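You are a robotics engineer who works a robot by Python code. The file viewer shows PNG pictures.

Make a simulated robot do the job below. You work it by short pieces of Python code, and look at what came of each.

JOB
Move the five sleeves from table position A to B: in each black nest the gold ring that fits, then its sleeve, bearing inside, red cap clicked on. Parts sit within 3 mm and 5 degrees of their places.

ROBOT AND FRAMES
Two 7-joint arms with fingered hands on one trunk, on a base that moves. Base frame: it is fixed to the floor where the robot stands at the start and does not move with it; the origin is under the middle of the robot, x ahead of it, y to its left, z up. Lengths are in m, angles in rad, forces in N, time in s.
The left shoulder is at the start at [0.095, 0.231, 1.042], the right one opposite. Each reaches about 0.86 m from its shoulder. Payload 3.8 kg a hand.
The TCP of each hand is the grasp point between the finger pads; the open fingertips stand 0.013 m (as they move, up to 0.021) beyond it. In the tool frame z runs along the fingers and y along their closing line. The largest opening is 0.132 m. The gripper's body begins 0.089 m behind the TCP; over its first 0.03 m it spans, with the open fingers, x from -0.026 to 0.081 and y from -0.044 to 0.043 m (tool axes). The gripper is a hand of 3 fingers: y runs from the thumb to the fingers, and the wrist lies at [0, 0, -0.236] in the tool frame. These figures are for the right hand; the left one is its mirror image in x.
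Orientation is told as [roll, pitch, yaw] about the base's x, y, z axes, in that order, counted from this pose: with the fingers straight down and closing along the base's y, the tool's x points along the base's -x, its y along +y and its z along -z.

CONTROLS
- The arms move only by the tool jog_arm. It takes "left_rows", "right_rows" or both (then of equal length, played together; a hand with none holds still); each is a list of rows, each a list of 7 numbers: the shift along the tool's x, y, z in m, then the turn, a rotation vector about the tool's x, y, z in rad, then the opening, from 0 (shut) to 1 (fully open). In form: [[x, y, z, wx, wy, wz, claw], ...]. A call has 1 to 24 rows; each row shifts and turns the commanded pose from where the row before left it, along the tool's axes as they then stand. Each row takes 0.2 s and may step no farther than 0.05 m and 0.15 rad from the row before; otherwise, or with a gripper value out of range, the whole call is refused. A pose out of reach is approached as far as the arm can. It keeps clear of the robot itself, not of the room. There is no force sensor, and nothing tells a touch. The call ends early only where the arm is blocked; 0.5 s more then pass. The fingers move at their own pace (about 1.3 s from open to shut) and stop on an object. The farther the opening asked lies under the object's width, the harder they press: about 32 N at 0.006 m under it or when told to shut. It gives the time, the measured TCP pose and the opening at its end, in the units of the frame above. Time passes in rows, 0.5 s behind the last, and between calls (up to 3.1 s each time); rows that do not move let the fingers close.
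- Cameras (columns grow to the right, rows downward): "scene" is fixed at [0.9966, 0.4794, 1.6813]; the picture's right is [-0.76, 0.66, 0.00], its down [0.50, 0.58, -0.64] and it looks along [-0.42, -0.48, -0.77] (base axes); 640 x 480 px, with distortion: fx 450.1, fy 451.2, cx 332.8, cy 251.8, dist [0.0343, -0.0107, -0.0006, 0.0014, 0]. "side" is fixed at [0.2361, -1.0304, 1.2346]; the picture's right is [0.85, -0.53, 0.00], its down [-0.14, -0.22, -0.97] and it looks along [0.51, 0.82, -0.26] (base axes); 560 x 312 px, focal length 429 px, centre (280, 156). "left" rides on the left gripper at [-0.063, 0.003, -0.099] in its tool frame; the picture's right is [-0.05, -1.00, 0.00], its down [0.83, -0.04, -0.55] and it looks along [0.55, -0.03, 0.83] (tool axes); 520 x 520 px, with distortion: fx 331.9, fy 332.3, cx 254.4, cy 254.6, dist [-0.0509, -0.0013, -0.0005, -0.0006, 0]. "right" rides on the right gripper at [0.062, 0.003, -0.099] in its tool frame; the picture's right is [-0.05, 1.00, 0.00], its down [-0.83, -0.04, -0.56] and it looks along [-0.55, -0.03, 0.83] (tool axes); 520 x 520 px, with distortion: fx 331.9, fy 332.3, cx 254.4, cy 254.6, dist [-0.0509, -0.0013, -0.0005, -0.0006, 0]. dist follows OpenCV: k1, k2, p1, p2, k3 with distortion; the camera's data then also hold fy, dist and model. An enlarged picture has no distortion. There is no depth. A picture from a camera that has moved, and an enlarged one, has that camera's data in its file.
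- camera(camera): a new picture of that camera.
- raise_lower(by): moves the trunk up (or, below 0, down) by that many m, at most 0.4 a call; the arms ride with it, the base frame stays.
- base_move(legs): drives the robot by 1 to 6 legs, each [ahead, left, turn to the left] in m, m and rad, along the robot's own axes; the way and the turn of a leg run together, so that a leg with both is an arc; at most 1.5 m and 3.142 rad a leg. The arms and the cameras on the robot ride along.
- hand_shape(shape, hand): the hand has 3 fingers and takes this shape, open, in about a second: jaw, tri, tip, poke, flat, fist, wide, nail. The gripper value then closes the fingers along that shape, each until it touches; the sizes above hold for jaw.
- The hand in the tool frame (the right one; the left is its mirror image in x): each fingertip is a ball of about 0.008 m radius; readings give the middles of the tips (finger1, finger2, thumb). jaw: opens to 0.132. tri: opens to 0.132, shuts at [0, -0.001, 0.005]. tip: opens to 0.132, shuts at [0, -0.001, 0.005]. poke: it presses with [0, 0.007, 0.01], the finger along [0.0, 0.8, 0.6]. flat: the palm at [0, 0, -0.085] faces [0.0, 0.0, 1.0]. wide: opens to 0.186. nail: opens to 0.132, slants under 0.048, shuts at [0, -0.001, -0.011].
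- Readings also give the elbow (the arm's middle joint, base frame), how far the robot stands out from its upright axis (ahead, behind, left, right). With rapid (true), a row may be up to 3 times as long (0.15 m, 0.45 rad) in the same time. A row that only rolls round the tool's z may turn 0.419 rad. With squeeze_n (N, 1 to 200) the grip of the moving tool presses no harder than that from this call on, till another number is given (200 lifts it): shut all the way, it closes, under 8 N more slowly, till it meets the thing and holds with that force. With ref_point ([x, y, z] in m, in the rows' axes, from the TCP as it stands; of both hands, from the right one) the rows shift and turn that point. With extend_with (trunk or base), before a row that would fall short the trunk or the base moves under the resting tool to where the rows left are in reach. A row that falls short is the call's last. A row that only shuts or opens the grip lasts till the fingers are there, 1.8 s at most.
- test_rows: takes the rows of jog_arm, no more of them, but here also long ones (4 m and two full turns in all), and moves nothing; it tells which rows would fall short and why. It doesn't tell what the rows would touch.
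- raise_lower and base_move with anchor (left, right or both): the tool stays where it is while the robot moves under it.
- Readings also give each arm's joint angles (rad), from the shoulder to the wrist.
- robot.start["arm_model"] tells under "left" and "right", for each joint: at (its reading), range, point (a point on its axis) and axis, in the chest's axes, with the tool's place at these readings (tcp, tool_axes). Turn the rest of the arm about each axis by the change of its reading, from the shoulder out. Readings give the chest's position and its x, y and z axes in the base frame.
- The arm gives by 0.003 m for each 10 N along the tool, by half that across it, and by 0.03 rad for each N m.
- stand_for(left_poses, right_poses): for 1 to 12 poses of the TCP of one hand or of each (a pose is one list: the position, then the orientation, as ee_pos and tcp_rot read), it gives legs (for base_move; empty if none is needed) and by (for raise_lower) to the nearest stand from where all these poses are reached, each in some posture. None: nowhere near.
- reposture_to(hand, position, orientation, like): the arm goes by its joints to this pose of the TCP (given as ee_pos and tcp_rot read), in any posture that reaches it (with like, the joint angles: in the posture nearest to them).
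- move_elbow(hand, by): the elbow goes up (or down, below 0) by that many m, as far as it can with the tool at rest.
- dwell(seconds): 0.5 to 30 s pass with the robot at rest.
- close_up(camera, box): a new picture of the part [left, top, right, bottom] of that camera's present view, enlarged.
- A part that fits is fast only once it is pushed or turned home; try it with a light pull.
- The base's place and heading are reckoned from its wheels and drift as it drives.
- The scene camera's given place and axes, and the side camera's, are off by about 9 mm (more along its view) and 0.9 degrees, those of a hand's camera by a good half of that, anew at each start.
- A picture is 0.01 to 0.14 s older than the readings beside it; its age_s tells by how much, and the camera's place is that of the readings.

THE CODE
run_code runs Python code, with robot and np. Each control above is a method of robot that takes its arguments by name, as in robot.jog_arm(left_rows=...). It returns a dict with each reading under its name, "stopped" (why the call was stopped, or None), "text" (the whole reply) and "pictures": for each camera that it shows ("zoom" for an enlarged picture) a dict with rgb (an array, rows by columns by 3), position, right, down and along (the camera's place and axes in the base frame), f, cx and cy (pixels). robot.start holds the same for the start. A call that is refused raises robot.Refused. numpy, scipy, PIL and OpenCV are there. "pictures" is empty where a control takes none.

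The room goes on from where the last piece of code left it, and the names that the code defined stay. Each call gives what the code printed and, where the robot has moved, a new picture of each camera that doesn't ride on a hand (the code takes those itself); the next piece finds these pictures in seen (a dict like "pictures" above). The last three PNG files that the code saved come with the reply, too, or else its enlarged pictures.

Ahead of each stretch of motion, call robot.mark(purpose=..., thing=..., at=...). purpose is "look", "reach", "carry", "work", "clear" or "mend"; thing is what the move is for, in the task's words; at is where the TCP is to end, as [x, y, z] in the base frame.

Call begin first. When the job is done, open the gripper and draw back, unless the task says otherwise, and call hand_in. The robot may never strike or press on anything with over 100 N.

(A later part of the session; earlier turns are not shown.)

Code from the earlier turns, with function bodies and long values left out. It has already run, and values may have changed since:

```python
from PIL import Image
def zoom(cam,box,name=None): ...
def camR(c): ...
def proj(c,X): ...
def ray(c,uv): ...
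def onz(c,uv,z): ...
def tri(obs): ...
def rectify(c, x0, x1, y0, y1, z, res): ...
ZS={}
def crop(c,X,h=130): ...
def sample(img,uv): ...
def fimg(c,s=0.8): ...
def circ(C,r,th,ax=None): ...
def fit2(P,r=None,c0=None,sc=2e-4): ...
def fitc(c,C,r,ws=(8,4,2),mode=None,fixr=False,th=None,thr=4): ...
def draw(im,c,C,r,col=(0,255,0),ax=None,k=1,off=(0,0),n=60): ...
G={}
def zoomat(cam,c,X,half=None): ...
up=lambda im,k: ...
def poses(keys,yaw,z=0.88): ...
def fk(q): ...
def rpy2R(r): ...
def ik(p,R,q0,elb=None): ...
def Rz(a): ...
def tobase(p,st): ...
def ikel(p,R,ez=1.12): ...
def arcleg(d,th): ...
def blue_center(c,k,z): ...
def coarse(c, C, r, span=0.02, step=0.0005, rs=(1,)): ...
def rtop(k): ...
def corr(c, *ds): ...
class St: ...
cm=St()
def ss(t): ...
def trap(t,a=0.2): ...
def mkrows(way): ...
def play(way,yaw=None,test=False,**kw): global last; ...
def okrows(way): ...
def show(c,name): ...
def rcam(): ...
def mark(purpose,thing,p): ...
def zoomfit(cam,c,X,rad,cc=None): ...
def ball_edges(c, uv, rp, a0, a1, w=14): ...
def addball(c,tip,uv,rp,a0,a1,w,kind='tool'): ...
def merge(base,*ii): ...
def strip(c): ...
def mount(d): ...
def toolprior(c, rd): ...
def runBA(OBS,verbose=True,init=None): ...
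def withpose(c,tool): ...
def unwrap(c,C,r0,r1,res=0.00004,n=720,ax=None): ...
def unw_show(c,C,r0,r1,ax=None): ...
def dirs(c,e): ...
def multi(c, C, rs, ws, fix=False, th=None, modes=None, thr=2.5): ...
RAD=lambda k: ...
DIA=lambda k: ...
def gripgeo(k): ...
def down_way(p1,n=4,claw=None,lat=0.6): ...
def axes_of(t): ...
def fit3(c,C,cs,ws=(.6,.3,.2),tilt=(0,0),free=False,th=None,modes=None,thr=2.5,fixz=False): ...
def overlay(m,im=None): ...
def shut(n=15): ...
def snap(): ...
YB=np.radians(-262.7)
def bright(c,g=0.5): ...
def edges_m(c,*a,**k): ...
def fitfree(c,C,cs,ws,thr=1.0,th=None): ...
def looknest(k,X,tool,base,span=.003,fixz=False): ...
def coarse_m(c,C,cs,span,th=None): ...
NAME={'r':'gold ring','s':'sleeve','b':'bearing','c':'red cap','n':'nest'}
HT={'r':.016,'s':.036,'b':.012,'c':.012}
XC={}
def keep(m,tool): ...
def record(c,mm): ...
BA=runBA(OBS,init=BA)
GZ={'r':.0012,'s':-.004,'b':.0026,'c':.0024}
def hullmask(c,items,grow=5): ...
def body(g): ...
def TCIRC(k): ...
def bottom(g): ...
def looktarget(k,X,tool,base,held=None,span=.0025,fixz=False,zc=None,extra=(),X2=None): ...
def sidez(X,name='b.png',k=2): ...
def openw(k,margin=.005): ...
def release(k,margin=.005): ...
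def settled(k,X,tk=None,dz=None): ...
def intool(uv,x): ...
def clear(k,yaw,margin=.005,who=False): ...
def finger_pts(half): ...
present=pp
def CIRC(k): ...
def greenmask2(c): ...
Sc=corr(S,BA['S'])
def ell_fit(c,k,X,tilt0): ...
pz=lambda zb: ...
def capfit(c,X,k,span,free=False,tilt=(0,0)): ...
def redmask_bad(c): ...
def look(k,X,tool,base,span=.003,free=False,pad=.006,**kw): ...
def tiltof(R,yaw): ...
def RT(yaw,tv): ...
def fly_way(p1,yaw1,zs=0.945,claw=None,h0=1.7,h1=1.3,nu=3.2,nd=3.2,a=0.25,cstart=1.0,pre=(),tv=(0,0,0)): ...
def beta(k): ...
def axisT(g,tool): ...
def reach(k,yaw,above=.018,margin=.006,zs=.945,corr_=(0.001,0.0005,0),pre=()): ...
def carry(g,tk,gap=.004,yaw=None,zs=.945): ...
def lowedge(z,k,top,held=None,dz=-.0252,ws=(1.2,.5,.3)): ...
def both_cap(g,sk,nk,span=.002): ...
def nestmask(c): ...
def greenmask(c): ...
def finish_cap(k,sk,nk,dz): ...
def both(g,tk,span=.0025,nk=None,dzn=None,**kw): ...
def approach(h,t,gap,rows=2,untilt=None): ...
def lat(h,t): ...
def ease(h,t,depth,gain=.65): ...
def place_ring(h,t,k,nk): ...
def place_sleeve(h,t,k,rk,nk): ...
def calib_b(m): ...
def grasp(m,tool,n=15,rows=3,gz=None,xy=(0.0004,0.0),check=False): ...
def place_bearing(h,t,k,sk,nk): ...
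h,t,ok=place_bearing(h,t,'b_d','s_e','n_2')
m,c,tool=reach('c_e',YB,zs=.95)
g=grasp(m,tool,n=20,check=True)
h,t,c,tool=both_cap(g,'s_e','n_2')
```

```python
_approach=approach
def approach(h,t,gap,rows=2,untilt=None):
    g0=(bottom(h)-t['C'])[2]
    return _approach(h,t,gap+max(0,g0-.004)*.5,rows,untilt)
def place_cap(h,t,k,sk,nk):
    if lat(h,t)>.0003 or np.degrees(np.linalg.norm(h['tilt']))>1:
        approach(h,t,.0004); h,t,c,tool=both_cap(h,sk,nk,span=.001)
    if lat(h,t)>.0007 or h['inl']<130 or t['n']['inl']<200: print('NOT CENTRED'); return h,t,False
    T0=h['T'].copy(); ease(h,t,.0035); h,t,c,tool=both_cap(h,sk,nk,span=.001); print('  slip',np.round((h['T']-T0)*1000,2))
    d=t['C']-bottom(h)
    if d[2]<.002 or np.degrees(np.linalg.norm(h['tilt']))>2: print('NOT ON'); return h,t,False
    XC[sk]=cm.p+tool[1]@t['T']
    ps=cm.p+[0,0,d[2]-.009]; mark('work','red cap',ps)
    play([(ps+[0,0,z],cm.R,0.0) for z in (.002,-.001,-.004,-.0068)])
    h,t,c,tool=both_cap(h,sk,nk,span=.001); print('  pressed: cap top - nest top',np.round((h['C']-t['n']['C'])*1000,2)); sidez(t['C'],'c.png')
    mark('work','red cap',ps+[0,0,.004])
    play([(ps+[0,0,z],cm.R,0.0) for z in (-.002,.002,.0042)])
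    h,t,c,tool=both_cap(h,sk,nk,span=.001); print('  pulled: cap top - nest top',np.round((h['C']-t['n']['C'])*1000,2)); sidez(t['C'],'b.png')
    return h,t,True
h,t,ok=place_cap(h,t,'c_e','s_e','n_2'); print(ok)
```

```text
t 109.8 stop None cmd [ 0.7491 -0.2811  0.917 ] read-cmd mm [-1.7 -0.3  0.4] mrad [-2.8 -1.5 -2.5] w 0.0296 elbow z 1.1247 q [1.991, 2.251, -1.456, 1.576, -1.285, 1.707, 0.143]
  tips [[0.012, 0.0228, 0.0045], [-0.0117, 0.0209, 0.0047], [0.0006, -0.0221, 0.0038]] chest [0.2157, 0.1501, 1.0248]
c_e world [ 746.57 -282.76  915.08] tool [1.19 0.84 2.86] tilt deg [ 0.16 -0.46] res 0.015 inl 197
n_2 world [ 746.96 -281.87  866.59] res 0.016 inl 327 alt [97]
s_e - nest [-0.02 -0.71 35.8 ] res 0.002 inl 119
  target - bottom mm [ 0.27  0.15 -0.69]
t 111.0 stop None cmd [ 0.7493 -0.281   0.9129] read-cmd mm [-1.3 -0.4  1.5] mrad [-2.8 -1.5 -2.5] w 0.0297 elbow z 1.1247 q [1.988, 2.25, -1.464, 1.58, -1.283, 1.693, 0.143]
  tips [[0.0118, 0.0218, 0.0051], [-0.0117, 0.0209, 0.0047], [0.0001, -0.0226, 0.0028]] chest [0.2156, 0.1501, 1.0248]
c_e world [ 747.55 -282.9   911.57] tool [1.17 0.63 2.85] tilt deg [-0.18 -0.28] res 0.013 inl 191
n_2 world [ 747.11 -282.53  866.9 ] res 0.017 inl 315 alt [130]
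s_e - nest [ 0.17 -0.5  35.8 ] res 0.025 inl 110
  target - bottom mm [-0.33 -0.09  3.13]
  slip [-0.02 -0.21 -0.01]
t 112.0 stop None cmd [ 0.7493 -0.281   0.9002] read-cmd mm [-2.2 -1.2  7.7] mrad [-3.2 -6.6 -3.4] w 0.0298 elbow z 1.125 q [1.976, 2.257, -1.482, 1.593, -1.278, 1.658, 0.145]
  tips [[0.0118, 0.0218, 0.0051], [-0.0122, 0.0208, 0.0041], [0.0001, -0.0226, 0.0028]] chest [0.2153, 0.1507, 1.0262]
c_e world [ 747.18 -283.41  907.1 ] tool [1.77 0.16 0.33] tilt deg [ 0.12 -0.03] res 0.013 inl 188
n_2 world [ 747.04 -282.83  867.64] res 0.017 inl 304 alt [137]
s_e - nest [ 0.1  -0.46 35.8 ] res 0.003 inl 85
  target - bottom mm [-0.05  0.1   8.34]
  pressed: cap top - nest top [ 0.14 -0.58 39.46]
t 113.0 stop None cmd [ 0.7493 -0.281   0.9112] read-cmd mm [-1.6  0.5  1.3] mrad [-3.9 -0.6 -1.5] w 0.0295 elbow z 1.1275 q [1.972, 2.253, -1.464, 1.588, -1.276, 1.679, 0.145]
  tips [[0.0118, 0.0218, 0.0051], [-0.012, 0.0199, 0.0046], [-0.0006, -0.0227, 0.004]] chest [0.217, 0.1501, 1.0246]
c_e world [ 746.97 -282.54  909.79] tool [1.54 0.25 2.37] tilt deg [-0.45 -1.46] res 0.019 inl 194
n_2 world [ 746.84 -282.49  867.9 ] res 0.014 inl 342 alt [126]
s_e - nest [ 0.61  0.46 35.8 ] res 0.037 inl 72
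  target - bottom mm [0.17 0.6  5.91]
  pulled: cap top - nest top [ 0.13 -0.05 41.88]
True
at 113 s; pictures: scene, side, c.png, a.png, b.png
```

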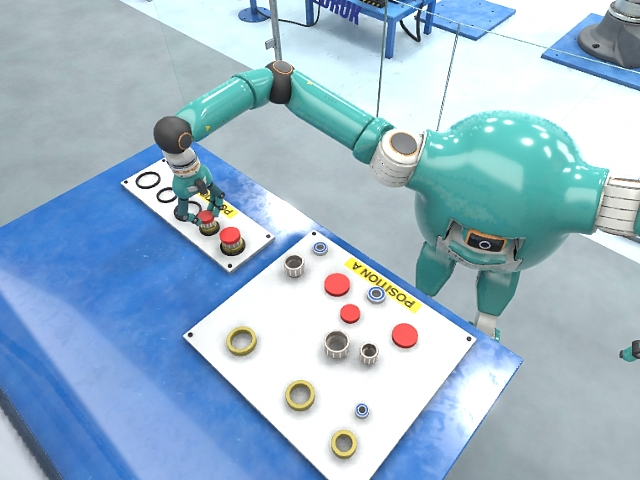

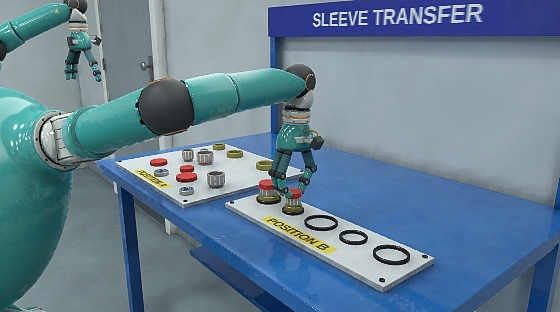

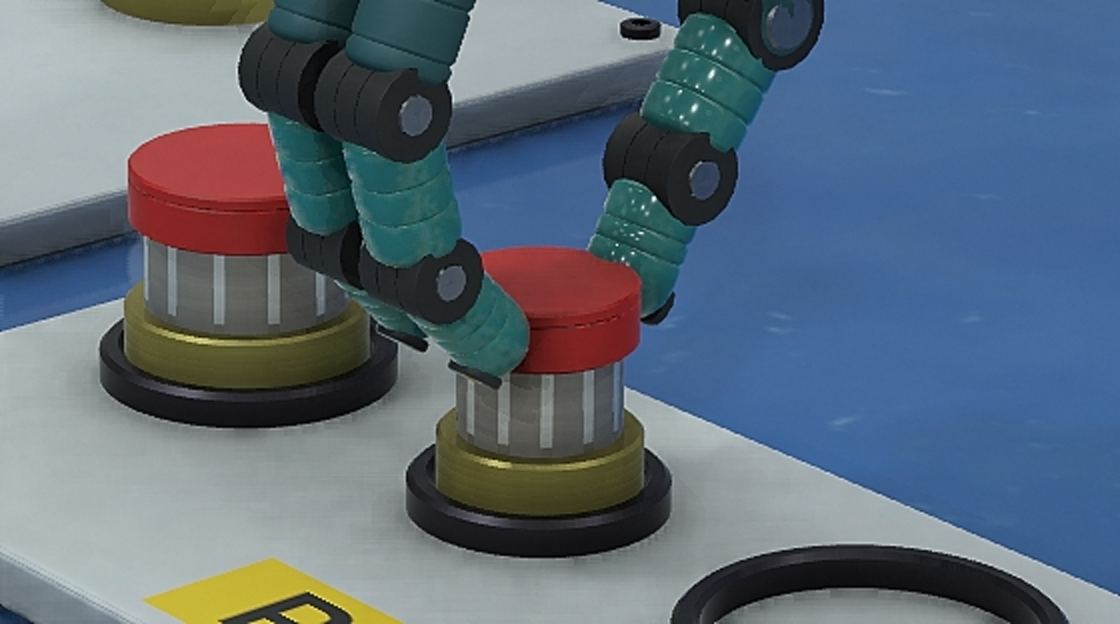

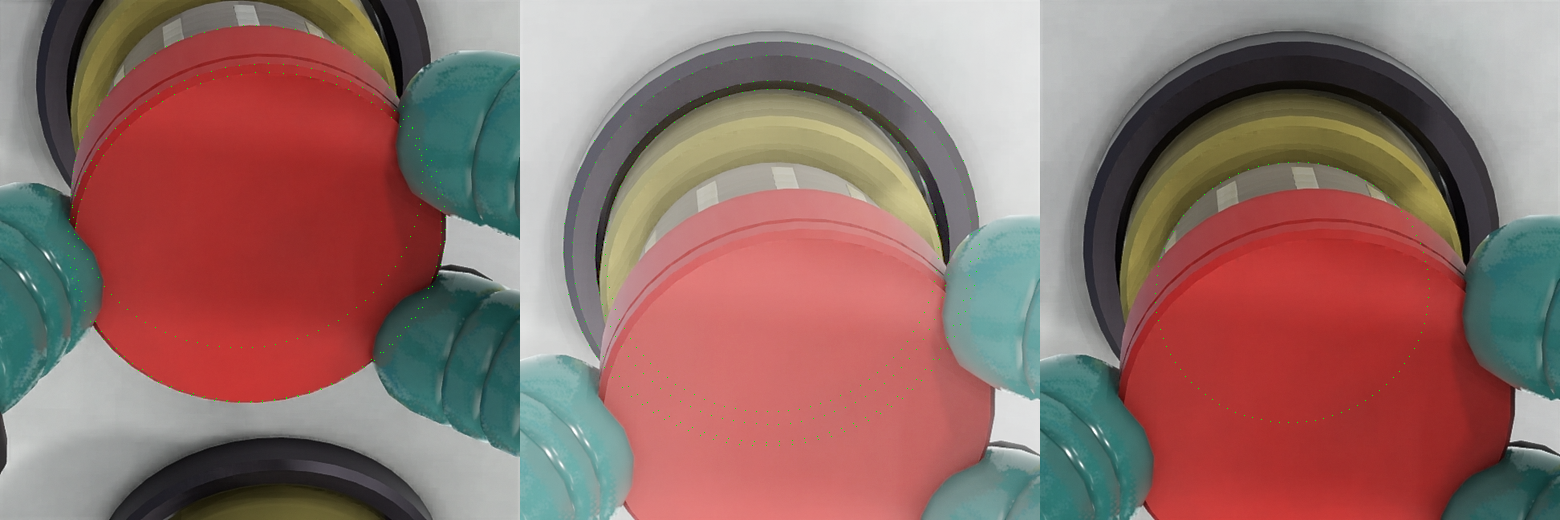

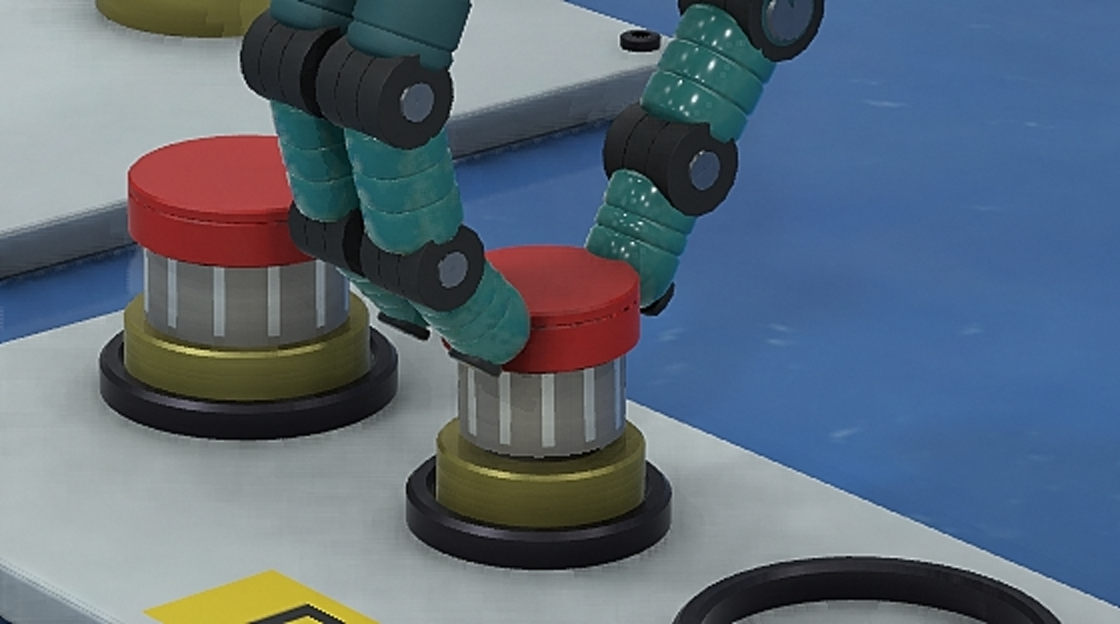

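```python
s,n=finish_cap('c_e','s_e','n_2',.0029)
assert abs((s['C']-n['C'])[2]-.0393)<.0007
dn=np.array([0.7487,-0.2804,.868])-G['n_2']['C']; print('dn',dn,XC['n_2']-G['n_2']['C'])
m,c,tool=reach('r_e',np.radians(-295),zs=.95)
assert m['inl']>120
g=grasp(m,tool,n=12)
```

```text
t 114.3 stop None cmd [ 0.7493 -0.281   0.9083] read-cmd mm [-2.7  0.4  1.4] mrad [-4.2  1.3 -1.5] w 0.0292 elbow z 1.1255 q [1.969, 2.251, -1.47, 1.587, -1.276, 1.67, 0.143]
  tips [[0.0118, 0.0218, 0.0051], [-0.012, 0.0199, 0.0046], [-0.0006, -0.0227, 0.004]] chest [0.2167, 0.1502, 1.0246]
t 115.4 stop None cmd [ 0.7493 -0.281   0.9083] read-cmd mm [-0.  -0.1  0.4] mrad [-3.9 -0.6 -1.5] w 0.0451 elbow z 1.1228 q [1.969, 2.251, -1.471, 1.59, -1.276, 1.665, 0.145]
  tips [[0.0124, 0.0307, 0.0051], [-0.0122, 0.0312, 0.005], [0.0004, -0.0312, 0.0037]] chest [0.217, 0.1502, 1.0246]
c_e world [ 748.3  -282.55  907.14] tool [2.08 0.45 1.19] tilt deg [0.12 0.12] res 0.013 inl 230
n_2 world [ 747.2  -282.23  867.59] res 0.017 inl 359 alt [116]
cap top - nest top [ 1.1  -0.32 39.55]
dn [0.0016 0.002  0.0004] [ 0.0011  0.0007 -0.0004]
t 119.8 stop None cmd [0.833  0.3186 0.8971] read-cmd mm [ 1.9 -0.8  0.6] mrad [-1.3 -2.7 -0.5] w 0.0538 elbow z 1.0923 q [2.21, 0.691, -1.351, 0.754, -1.442, 1.705, 1.473]
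  tips [[0.0114, 0.0352, 0.0043], [-0.0121, 0.0344, 0.0062], [-0.0001, -0.0359, 0.0037]] chest [0.216, 0.1497, 1.0273]
r_e world [833.73 317.81 878.07] tool [ 0.58  0.22 18.9 ] tilt deg [0. 0.] res 0.011 inl 227
  map err [ 1.68 -0.28  0.78] cmd-frame err [0.21 0.22 0.91]
t 122.2 stop None cmd [0.8325 0.3187 0.88  ] read-cmd mm [ 0.5  0.5 -0.6] mrad [-0.4 -0.9 -0.5] w 0.0359 elbow z 1.0843 q [2.183, 0.7, -1.353, 0.791, -1.445, 1.677, 1.491]
  tips [[0.012, 0.0257, 0.0056], [-0.0116, 0.0249, 0.0043], [-0.0005, -0.0268, 0.0038]] chest [0.216, 0.1497, 1.0273]
r_e world [832.93 318.48 877.19] tool [0.53 0.14 2.78] tilt deg [-0.05 -0.1 ] res 0.009 inl 183
at 122 s; pictures: scene, side, b.png, a.png
```

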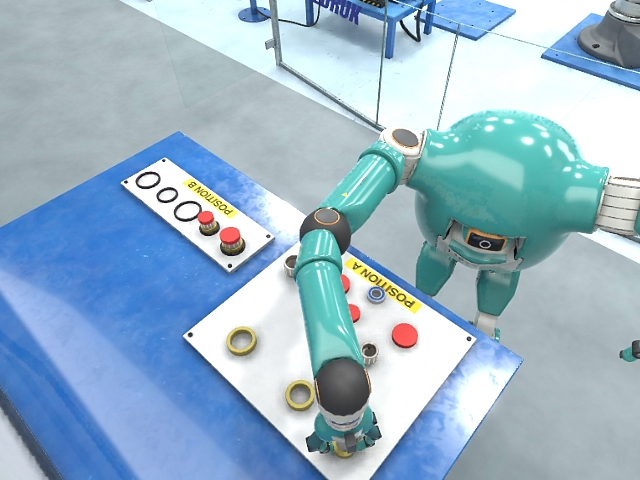

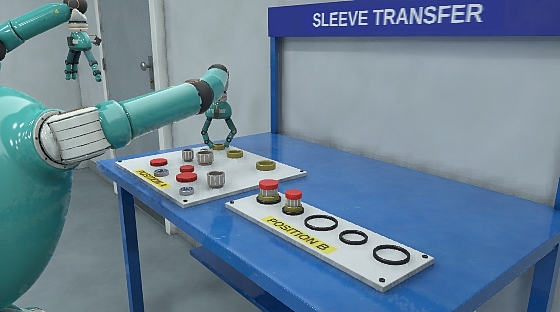

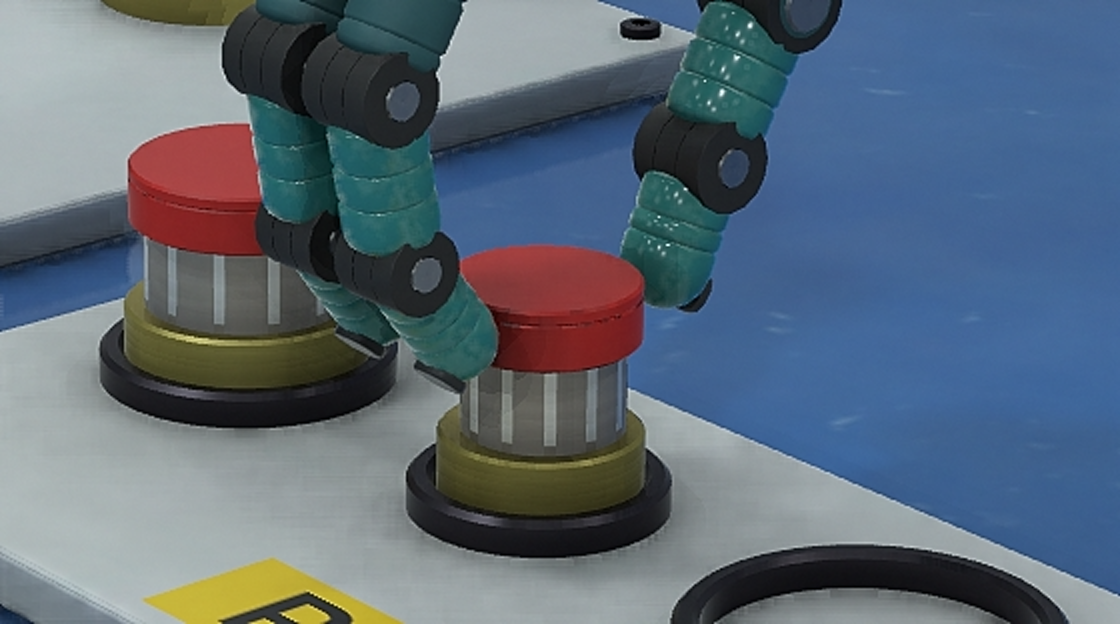

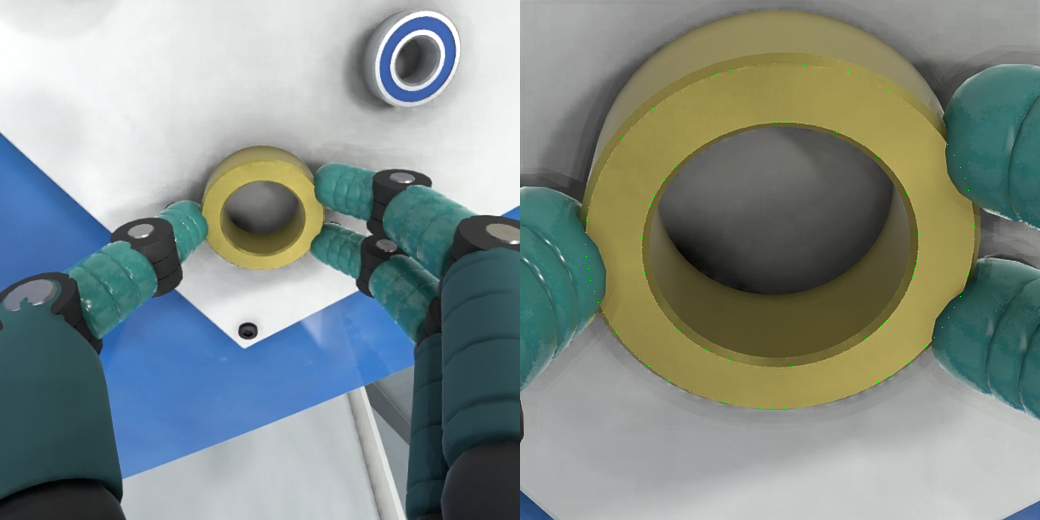

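```python
_fly=fly_way
def fly_way(*a,**k):
    for aa in (.25,.2,.15,.12):
        try: return _fly(*a,a=aa,**k)
        except RuntimeError: pass
    raise RuntimeError('too long')
for k in ('n_3','n_4','n_5'): XC[k]=G[k]['C']+[.0012,.001,-.0002]
assert carry(g,'n_4',gap=.005,zs=.95)
h,t,c,tool=both(g,'n_4',span=.003)
assert t['inl']>180 and h['inl']>130
h,t,ok=place_ring(h,t,'r_e','n_4'); print(ok)
```

```text
t 127.5 stop None cmd [ 0.7727 -0.455   0.8912] read-cmd mm [-1.9  0.   2. ] mrad [-2.6 -1.7 -3.2] w 0.0 elbow z 1.1162 q [1.869, 2.093, -1.677, 0.792, -1.157, 1.597, -0.539]
  tips [[0.0121, 0.0026, 0.0043], [-0.0125, 0.0021, 0.0039], [0.0004, -0.0039, 0.0033]] chest [0.2162, 0.1506, 1.0236]
r_e world [ 771.74 -456.63  889.38] tool [ 0.54 -0.52  3.49] tilt deg [1.02 2.55] res 0.042 inl 10
n_4 world [ 771.97 -456.3   867.83] res 0.022 inl 351 alt [75]
  target - bottom mm [ 0.95  0.04 -5.56]
Traceback (most recent call last):
  File "code78", line 11, in <module>
    assert t['inl']>180 and h['inl']>130
           ^^^^^^^^^^^^^^^^^^^^^^^^^^^^^
AssertionError
at 127 s; pictures: scene, side, a.png
```

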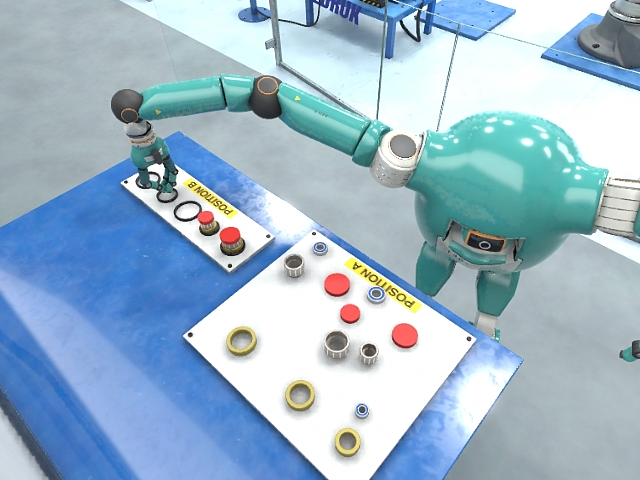

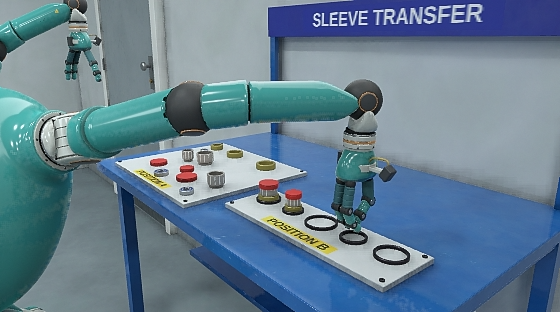

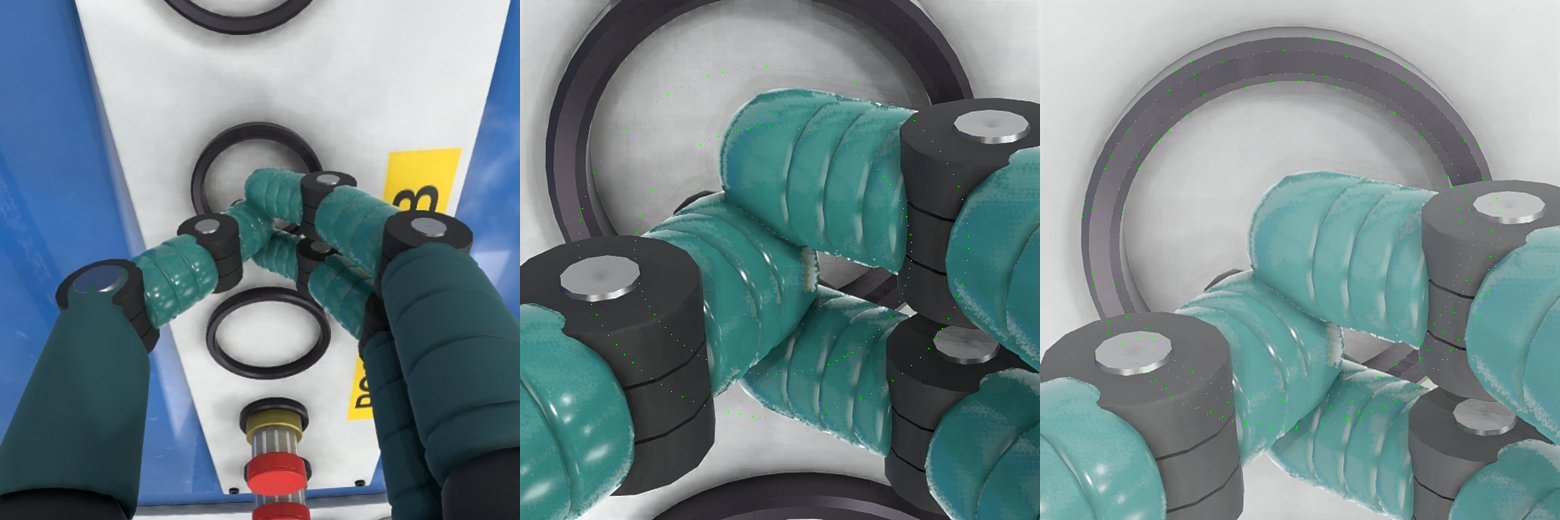

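```python
present.add('r_e')
keep(t,tool); print(XC['n_4'])
zs_=corr(zoomat('scene',Sc,G['r_e']['C']),BA['S']); zs0=corr(ZS['r_e'],BA['S'])
C0=fitc(zs0,coarse(zs0,G['r_e']['C'],[rtop('r_e'),rtop('r_e')-.007],span=.004),rtop('r_e'),ws=(3,2))[0]
C1=fitc(zs_,coarse(zs_,G['r_e']['C'],[rtop('r_e'),rtop('r_e')-.007],span=.015),rtop('r_e'),ws=(3,2))[0]
print('moved',(C1-C0)*1000)
G['r_e']['C']=G['r_e']['C']+(C1-C0)
im=zs_['rgb'].copy(); draw(im,zs_,C1,rtop('r_e')); Image.fromarray(im).save('a.png')
print([(y,int(1000*clear('r_e',np.radians(y),.006))) for y in range(-200,-330,-10)])
```

```text
[ 0.7734 -0.4552  0.8662]
moved [-6.7861  1.7132  0.    ]
[(-200, 11), (-210, 6), (-220, 2), (-230, 0), (-240, 1), (-250, 3), (-260, 0), (-270, 1), (-280, 4), (-290, 9), (-300, 15), (-310, 21), (-320, 28)]
at 127 s; pictures: a.png
```

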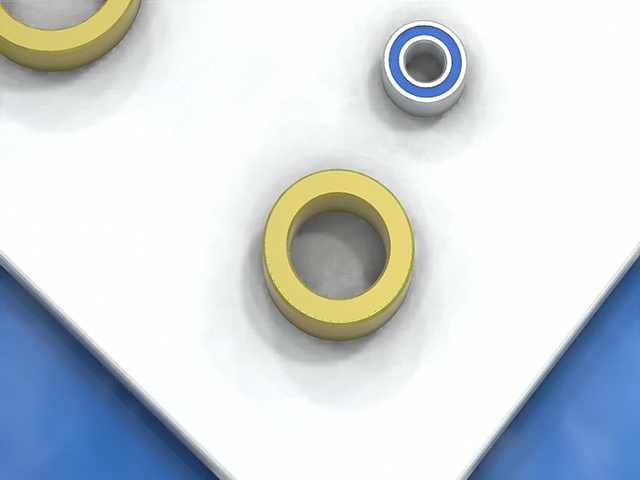

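```python
GZ['r']=.0006
_mark=mark
def mark(purpose,thing,p): _mark('mend' if MEND else purpose,thing,p)
MEND=True
m,c,tool=reach('r_e',np.radians(-300),zs=.95,corr_=(.0005,.0003,0))
assert m['inl']>120
g=grasp(m,tool,n=15,check=True)
MEND=False
```

```text
t 132.7 stop None cmd [0.8258 0.3201 0.8959] read-cmd mm [-0.8 -0.4  0.9] mrad [-5.  -0.6 -4.2] w 0.0539 elbow z 1.089 q [2.204, 0.71, -1.332, 0.82, -1.447, 1.71, 1.609]
  tips [[0.0122, 0.0346, 0.0052], [-0.0121, 0.0351, 0.0053], [0.0003, -0.0361, 0.0041]] chest [0.2157, 0.1506, 1.0272]
r_e world [825.92 320.23 878.17] tool [-0.81 -1.45 18.52] tilt deg [0. 0.] res 0.009 inl 214
  map err [0.65 0.42 0.88] cmd-frame err [1.79 0.41 0.05]
t 133.7 stop None cmd [0.8273 0.3206 0.8779] read-cmd mm [-0.2 -1.1  0.4] mrad [-4.8  1.6 -2.2] w 0.0539 elbow z 1.0819 q [2.176, 0.707, -1.335, 0.824, -1.454, 1.681, 1.606]
  tips [[0.0122, 0.0346, 0.0052], [-0.0121, 0.0351, 0.0053], [0.0003, -0.0361, 0.0041]] chest [0.2157, 0.1505, 1.0272]
r_e world [825.94 319.25 877.78] tool [1.11 0.61 0.33] tilt deg [0. 0.] res 0.010 inl 204
t 135.1 stop None cmd [0.8273 0.3206 0.8779] read-cmd mm [-0.3 -0.9  0.3] mrad [-3.1  0.6 -2.2] w 0.0372 elbow z 1.0819 q [2.175, 0.707, -1.335, 0.824, -1.454, 1.681, 1.606]
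  tips [[0.0118, 0.0275, 0.0049], [-0.0112, 0.0263, 0.0055], [-0.0005, -0.0277, 0.0044]] chest [0.2158, 0.1505, 1.0272]
r_e world [826.09 319.15 877.84] tool [1.3  0.27 0.19] tilt deg [ 0.01 -0.03] res 0.012 inl 190
at 135 s; pictures: scene, side, a.png
```

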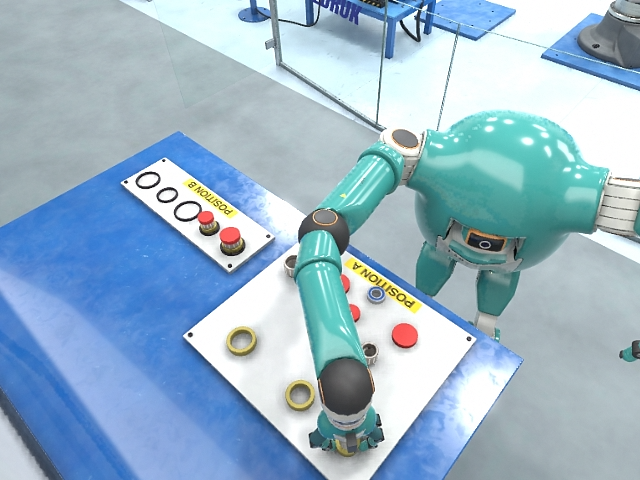

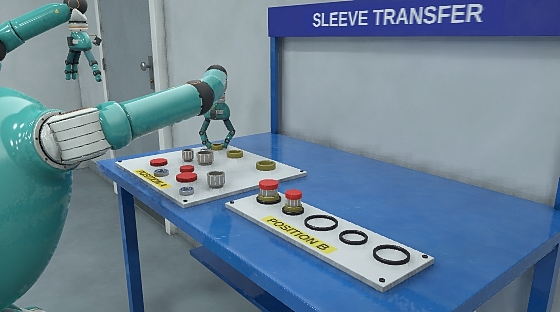

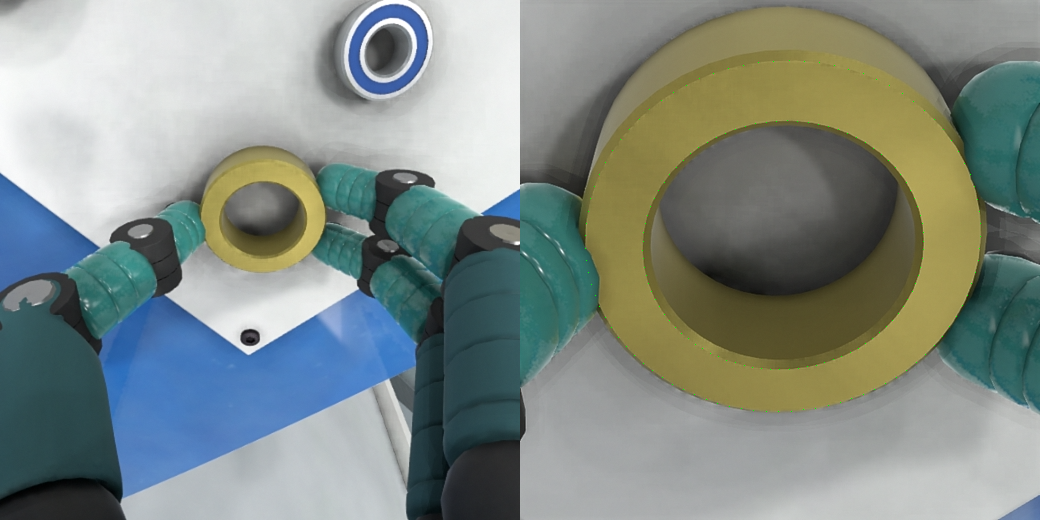

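```python
def lift(g,hh=.03):
    mark('carry',NAME[g['k'][0]],cm.p+[0,0,hh]); p=cm.p.copy()
    play([(p+[0,0,hh*s],cm.R,cm.claw) for s in (.12,.5,1)])
    c,tool=snap(); q=axisT(look(g['k'],tool[0]+tool[1]@g['T'],tool,c,free=True,span=.0015),tool)
    print('  lift slip',np.round((q['T']-g['T'])*1000,2)); assert q['inl']>120 and abs(q['T']-g['T']).max()<.001
    return q
def carry(g,tk,gap=.004,yaw=None,zs=.945,**kw):
    yaw=YB if yaw is None else yaw; k=g['k']; a=g['aT']
    tv=np.cross(a,[0,0,-1.]); R1=RT(yaw,tv); Tb=g['T']-a*HT[k[0]]
    p1=XC[tk]+[0,0,gap]-R1@Tb
    way=fly_way(p1,yaw,zs=zs,tv=tv,**kw); t=play(way,test=True)
    if not t.startswith('every row'): print(t); return None
    mark('carry',NAME[k[0]],p1-[0,0,gap+{'r':.002,'s':.0095,'b':.0005,'c':.009}[k[0]]]); play(way,yaw); return True
def place_ring(h,t,k,nk):
    if lat(h,t)>.0003:
        approach(h,t,.0003); h,t,c,tool=both(h,nk,span=.001)
    if lat(h,t)>.0007 or t['inl']<150: print('NOT CENTRED'); return h,t,False
    T0=h['T'].copy(); ease(h,t,.0013+max(0,h['T'][2])); h,t,c,tool=both(h,nk,span=.001); print('  slip',np.round((h['T']-T0)*1000,2))
    if (t['C']-bottom(h))[2]<.0005 or lat(h,t)>.0006 or abs(h['T']-T0).max()>.0006: print('NOT IN'); return h,t,False
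    release(k); s,c,tool=settled(k,t['C']+[0,0,.0098],nk,.0098); return s,t,abs(XC[k][2]-XC[nk][2]-.0098)<.0006
g=lift(g)
assert carry(g,'n_4',gap=.004,zs=.95,h0=.7,nu=2.5)
h,t,c,tool=both(g,'n_4',span=.003)
assert t['inl']>180 and h['inl']>130
h,t,ok=place_ring(h,t,'r_e','n_4'); print(ok)
```

```text
t 136.1 stop None cmd [0.8273 0.3206 0.9079] read-cmd mm [0.8 0.2 0.3] mrad [-0.9  0.5 -3.2] w 0.0367 elbow z 1.0961 q [2.227, 0.689, -1.33, 0.761, -1.447, 1.731, 1.576]
  tips [[0.0118, 0.0275, 0.0049], [-0.0112, 0.0263, 0.0055], [-0.0005, -0.0277, 0.0044]] chest [0.2158, 0.1506, 1.0272]
r_e world [827.7  319.05 907.83] tool [1.41 0.5  0.25] tilt deg [ 0.54 -0.36] res 0.009 inl 171
  lift slip [0.1  0.22 0.06]
t 141.4 stop None cmd [ 0.7737 -0.4537  0.8864] read-cmd mm [-0.   1.   0.6] mrad [-1.3 -2.1 -2.3] w 0.0362 elbow z 1.1163 q [1.859, 2.101, -1.681, 0.836, -1.155, 1.567, -0.511]
  tips [[0.0112, 0.0263, 0.0049], [-0.0121, 0.0253, 0.0052], [0.0005, -0.0256, 0.0036]] chest [0.2166, 0.1511, 1.0243]
r_e world [ 773.19 -455.13  886.64] tool [1.33 0.21 0.32] tilt deg [ 0.24 -0.14] res 0.017 inl 176
n_4 world [ 771.6  -456.99  867.38] res 0.020 inl 304 alt [83]
  target - bottom mm [-1.63 -1.93 -3.26]
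t 142.0 stop None cmd [ 0.7722 -0.4555  0.8834] read-cmd mm [-0.3  0.2  0.3] mrad [-1.3 -2.1 -2.3] w 0.0362 elbow z 1.1185 q [1.855, 2.103, -1.696, 0.838, -1.141, 1.555, -0.517]
  tips [[0.0112, 0.0263, 0.0049], [-0.0121, 0.0253, 0.0052], [0.0005, -0.0256, 0.0036]] chest [0.2166, 0.1511, 1.0243]
r_e world [ 771.39 -456.66  883.13] tool [1.33 0.21 0.31] tilt deg [ 0.27 -0.19] res 0.016 inl 176
n_4 world [ 771.32 -456.66  867.59] res 0.023 inl 279 alt [111]
  target - bottom mm [-0.13 -0.08  0.47]
t 142.5 stop None cmd [ 0.7722 -0.4555  0.8823] read-cmd mm [-0.3  0.1  1.1] mrad [-1.3 -2.1 -2.3] w 0.0362 elbow z 1.1143 q [1.855, 2.103, -1.698, 0.84, -1.141, 1.553, -0.517]
  tips [[0.0112, 0.0263, 0.0049], [-0.0121, 0.0253, 0.0052], [0.0005, -0.0256, 0.0036]] chest [0.2166, 0.1511, 1.0243]
r_e world [ 771.35 -456.77  882.88] tool [1.34 0.21 0.3 ] tilt deg [ 0.24 -0.21] res 0.014 inl 175
n_4 world [ 771.27 -456.65  867.44] res 0.022 inl 259 alt [81]
  target - bottom mm [-0.14  0.05  0.56]
  slip [ 0.01  0.   -0.01]
t 143.6 stop None cmd [ 0.7722 -0.4555  0.8823] read-cmd mm [-0.5  0.3  0.6] mrad [-1.3 -2.1 -2.3] w 0.0518 elbow z 1.1143 q [1.854, 2.105, -1.7, 0.84, -1.138, 1.552, -0.517]
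  tips [[0.0125, 0.0332, 0.0058], [-0.0125, 0.0346, 0.0047], [0.0001, -0.0347, 0.004]] chest [0.2165, 0.1512, 1.0243]
r_e world [ 770.97 -457.09  877.22] tool [ 1.1  -0.    5.14] tilt deg [0.02 0.06] res 0.011 inl 195
n_4 world [ 770.91 -457.17  867.49] res 0.021 inl 303 alt [101]
  part top - target top mm [0.06 0.08 9.73]
True
at 144 s; pictures: scene, side, a.png
```

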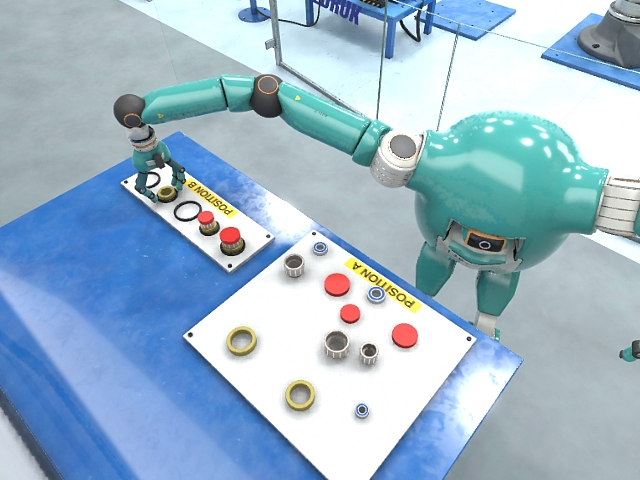

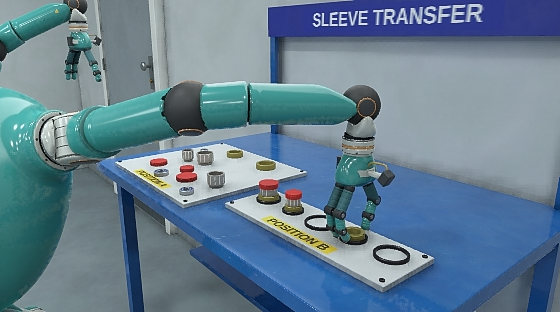

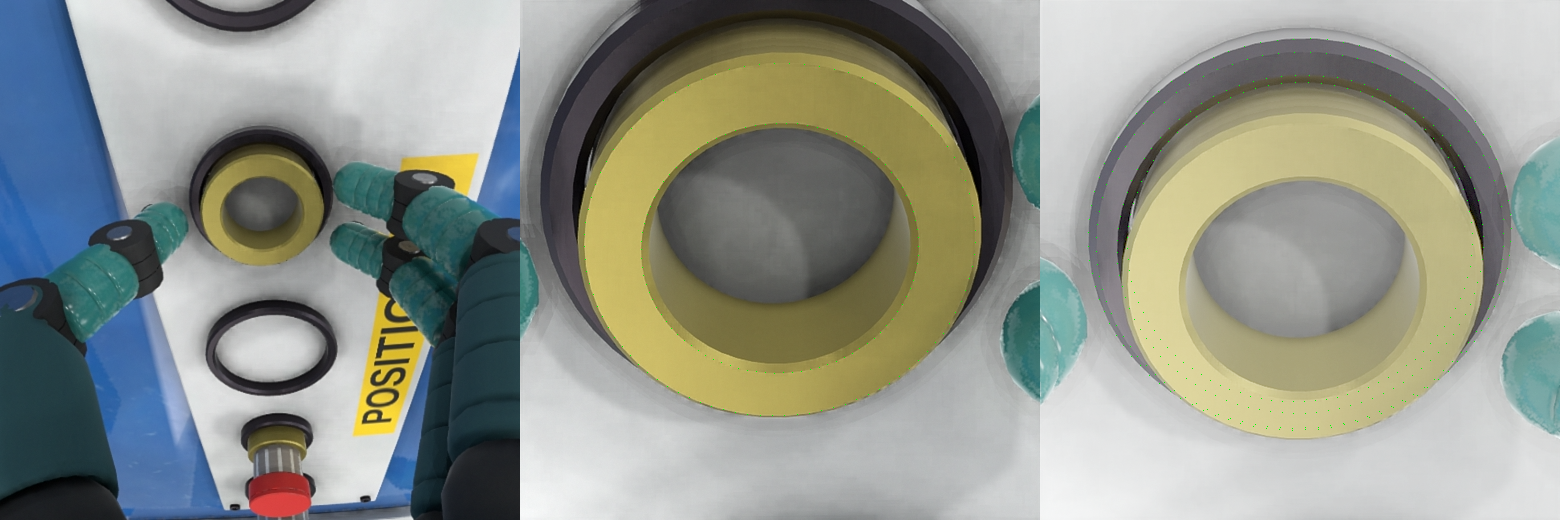

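```python
m,c,tool=reach('s_d',YB,above=.02,zs=.955)
assert m['inl']>120
g=grasp(m,tool,n=15,xy=(.0008,.0006))
assert g['inl']>120 and np.degrees(np.linalg.norm(g['tilt']))<2.5
assert carry(g,'r_e',gap=.0045,zs=.968)
h,t,c,tool=both(g,'r_e',nk='n_4',dzn=.0098)
assert t['inl']>120 and h['inl']>130 and abs((t['C']-t['n']['C'])[2]-.0098)<.0005
h,t,ok=place_sleeve(h,t,'s_d','r_e','n_4'); print(ok)
sz=sidez(t['C']+[0,0,.015])
```

```text
t 148.7 stop None cmd [0.6883 0.2269 0.9134] read-cmd mm [ 0.8  0.1 -0.3] mrad [-3.9 -0.6 -4.2] w 0.0472 elbow z 1.1029 q [2.149, 1.141, -1.227, 1.772, -1.309, 1.712, 1.496]
  tips [[0.0126, 0.0318, 0.0044], [-0.0118, 0.0316, 0.0052], [0.0002, -0.033, 0.004]] chest [0.2162, 0.1509, 1.0254]
s_d world [688.16 226.47 897.21] tool [-0.04  0.22 15.24] tilt deg [0. 0.] res 0.014 inl 182
  map err [ 0.82  0.12 -0.21] cmd-frame err [0.38 0.4  0.77]
t 150.8 stop None cmd [0.6881 0.2276 0.8942] read-cmd mm [-0.   0.4 -0.5] mrad [-3.9 -0.6 -4.2] w 0.03 elbow z 1.0925 q [2.115, 1.138, -1.236, 1.791, -1.337, 1.681, 1.504]
  tips [[0.0119, 0.0227, 0.0048], [-0.0116, 0.0195, 0.0053], [0.0002, -0.0255, 0.0047]] chest [0.2162, 0.1509, 1.0254]
s_d world [689.18 226.63 897.14] tool [ 1.31 -1.05 -3.45] tilt deg [0.39 0.01] res 0.014 inl 192
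t 155.9 stop None cmd [ 0.7709 -0.4556  0.9142] read-cmd mm [-1.2  0.2  2.6] mrad [-4.9  0.5 -4.4] w 0.0271 elbow z 1.1165 q [1.869, 2.093, -1.571, 0.771, -1.243, 1.672, -0.534]
  tips [[0.0116, 0.0209, 0.0053], [-0.0125, 0.0193, 0.005], [0.0001, -0.0237, 0.0041]] chest [0.2157, 0.1502, 1.0236]
s_d world [ 770.18 -457.46  920.76] tool [ 1.44 -0.25 -3.61] tilt deg [0.99 0.15] res 0.014 inl 188
n_4 world [ 771.45 -456.61  867.9 ] res 0.025 inl 371 alt [186]
r_e world [ 771.5  -456.56  877.89] res 0.019 inl 271 alt [116]
  target - nest [0.05 0.06 9.99]
  target - bottom mm [ 1.42  0.28 -6.88]
t 156.8 stop None cmd [ 0.772  -0.4548  0.9091] read-cmd mm [-0.3 -0.7  1.3] mrad [ 0.5  1.6 -3.4] w 0.0271 elbow z 1.1161 q [1.862, 2.1, -1.59, 0.805, -1.234, 1.642, -0.515]
  tips [[0.0116, 0.0209, 0.0053], [-0.0125, 0.0193, 0.005], [0.0001, -0.0237, 0.0041]] chest [0.2158, 0.1501, 1.0235]
s_d world [ 771.58 -457.1   913.6 ] tool [ 1.43 -0.24 -3.6 ] tilt deg [ 0.4  -0.03] res 0.015 inl 189
n_4 world [ 771.55 -456.79  867.14] res 0.024 inl 341 alt [108]
r_e world [ 771.6  -456.73  877.09] res 0.019 inl 179 alt [86]
  target - nest [0.05 0.06 9.96]
  target - bottom mm [ 0.01  0.12 -0.51]
t 157.3 stop None cmd [ 0.772  -0.4547  0.9056] read-cmd mm [-1.5 -2.   0.8] mrad [ 0.5  1.6 -3.4] w 0.0271 elbow z 1.1168 q [1.861, 2.101, -1.602, 0.812, -1.223, 1.63, -0.513]
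  tips [[0.0116, 0.0209, 0.0053], [-0.0125, 0.0193, 0.005], [0.0001, -0.0237, 0.0041]] chest [0.2157, 0.1501, 1.0235]
s_d world [ 771.22 -457.22  909.7 ] tool [ 1.44 -0.23 -3.59] tilt deg [0.42 0.14] res 0.013 inl 191
n_4 world [ 770.82 -456.95  866.75] res 0.024 inl 335 alt [107]
r_e world [ 770.9  -456.87  876.65] res 0.019 inl 173 alt [87]
  target - nest [0.08 0.07 9.9 ]
  target - bottom mm [-0.23  0.08  2.96]
  slip [0.02 0.01 0.01]
t 158.0 stop None cmd [ 0.772  -0.4547  0.8988] read-cmd mm [-1.  -0.6  1.5] mrad [ 0.5  1.6 -3.4] w 0.0271 elbow z 1.1153 q [1.855, 2.105, -1.628, 0.824, -1.201, 1.607, -0.51]
  tips [[0.0116, 0.0209, 0.0053], [-0.0125, 0.0193, 0.005], [0.0001, -0.0237, 0.0041]] chest [0.2158, 0.1501, 1.0235]
t 159.3 stop None cmd [ 0.772  -0.4547  0.8988] read-cmd mm [-0.8 -0.2  1.5] mrad [ 0.5  1.6 -3.4] w 0.043 elbow z 1.1153 q [1.855, 2.105, -1.627, 0.826, -1.201, 1.606, -0.51]
  tips [[0.0118, 0.0301, 0.0052], [-0.0118, 0.0305, 0.0052], [-0.0001, -0.0312, 0.0038]] chest [0.2157, 0.1502, 1.0235]
s_d world [ 771.89 -456.62  903.58] tool [ 1.71  0.08 -3.51] tilt deg [0.2  0.08] res 0.013 inl 207
n_4 world [ 771.65 -456.51  867.71] res 0.025 inl 388 alt [110]
  part top - target top mm [ 0.24 -0.11 35.87]
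True
at 159 s; pictures: scene, side, a.png, b.png
```

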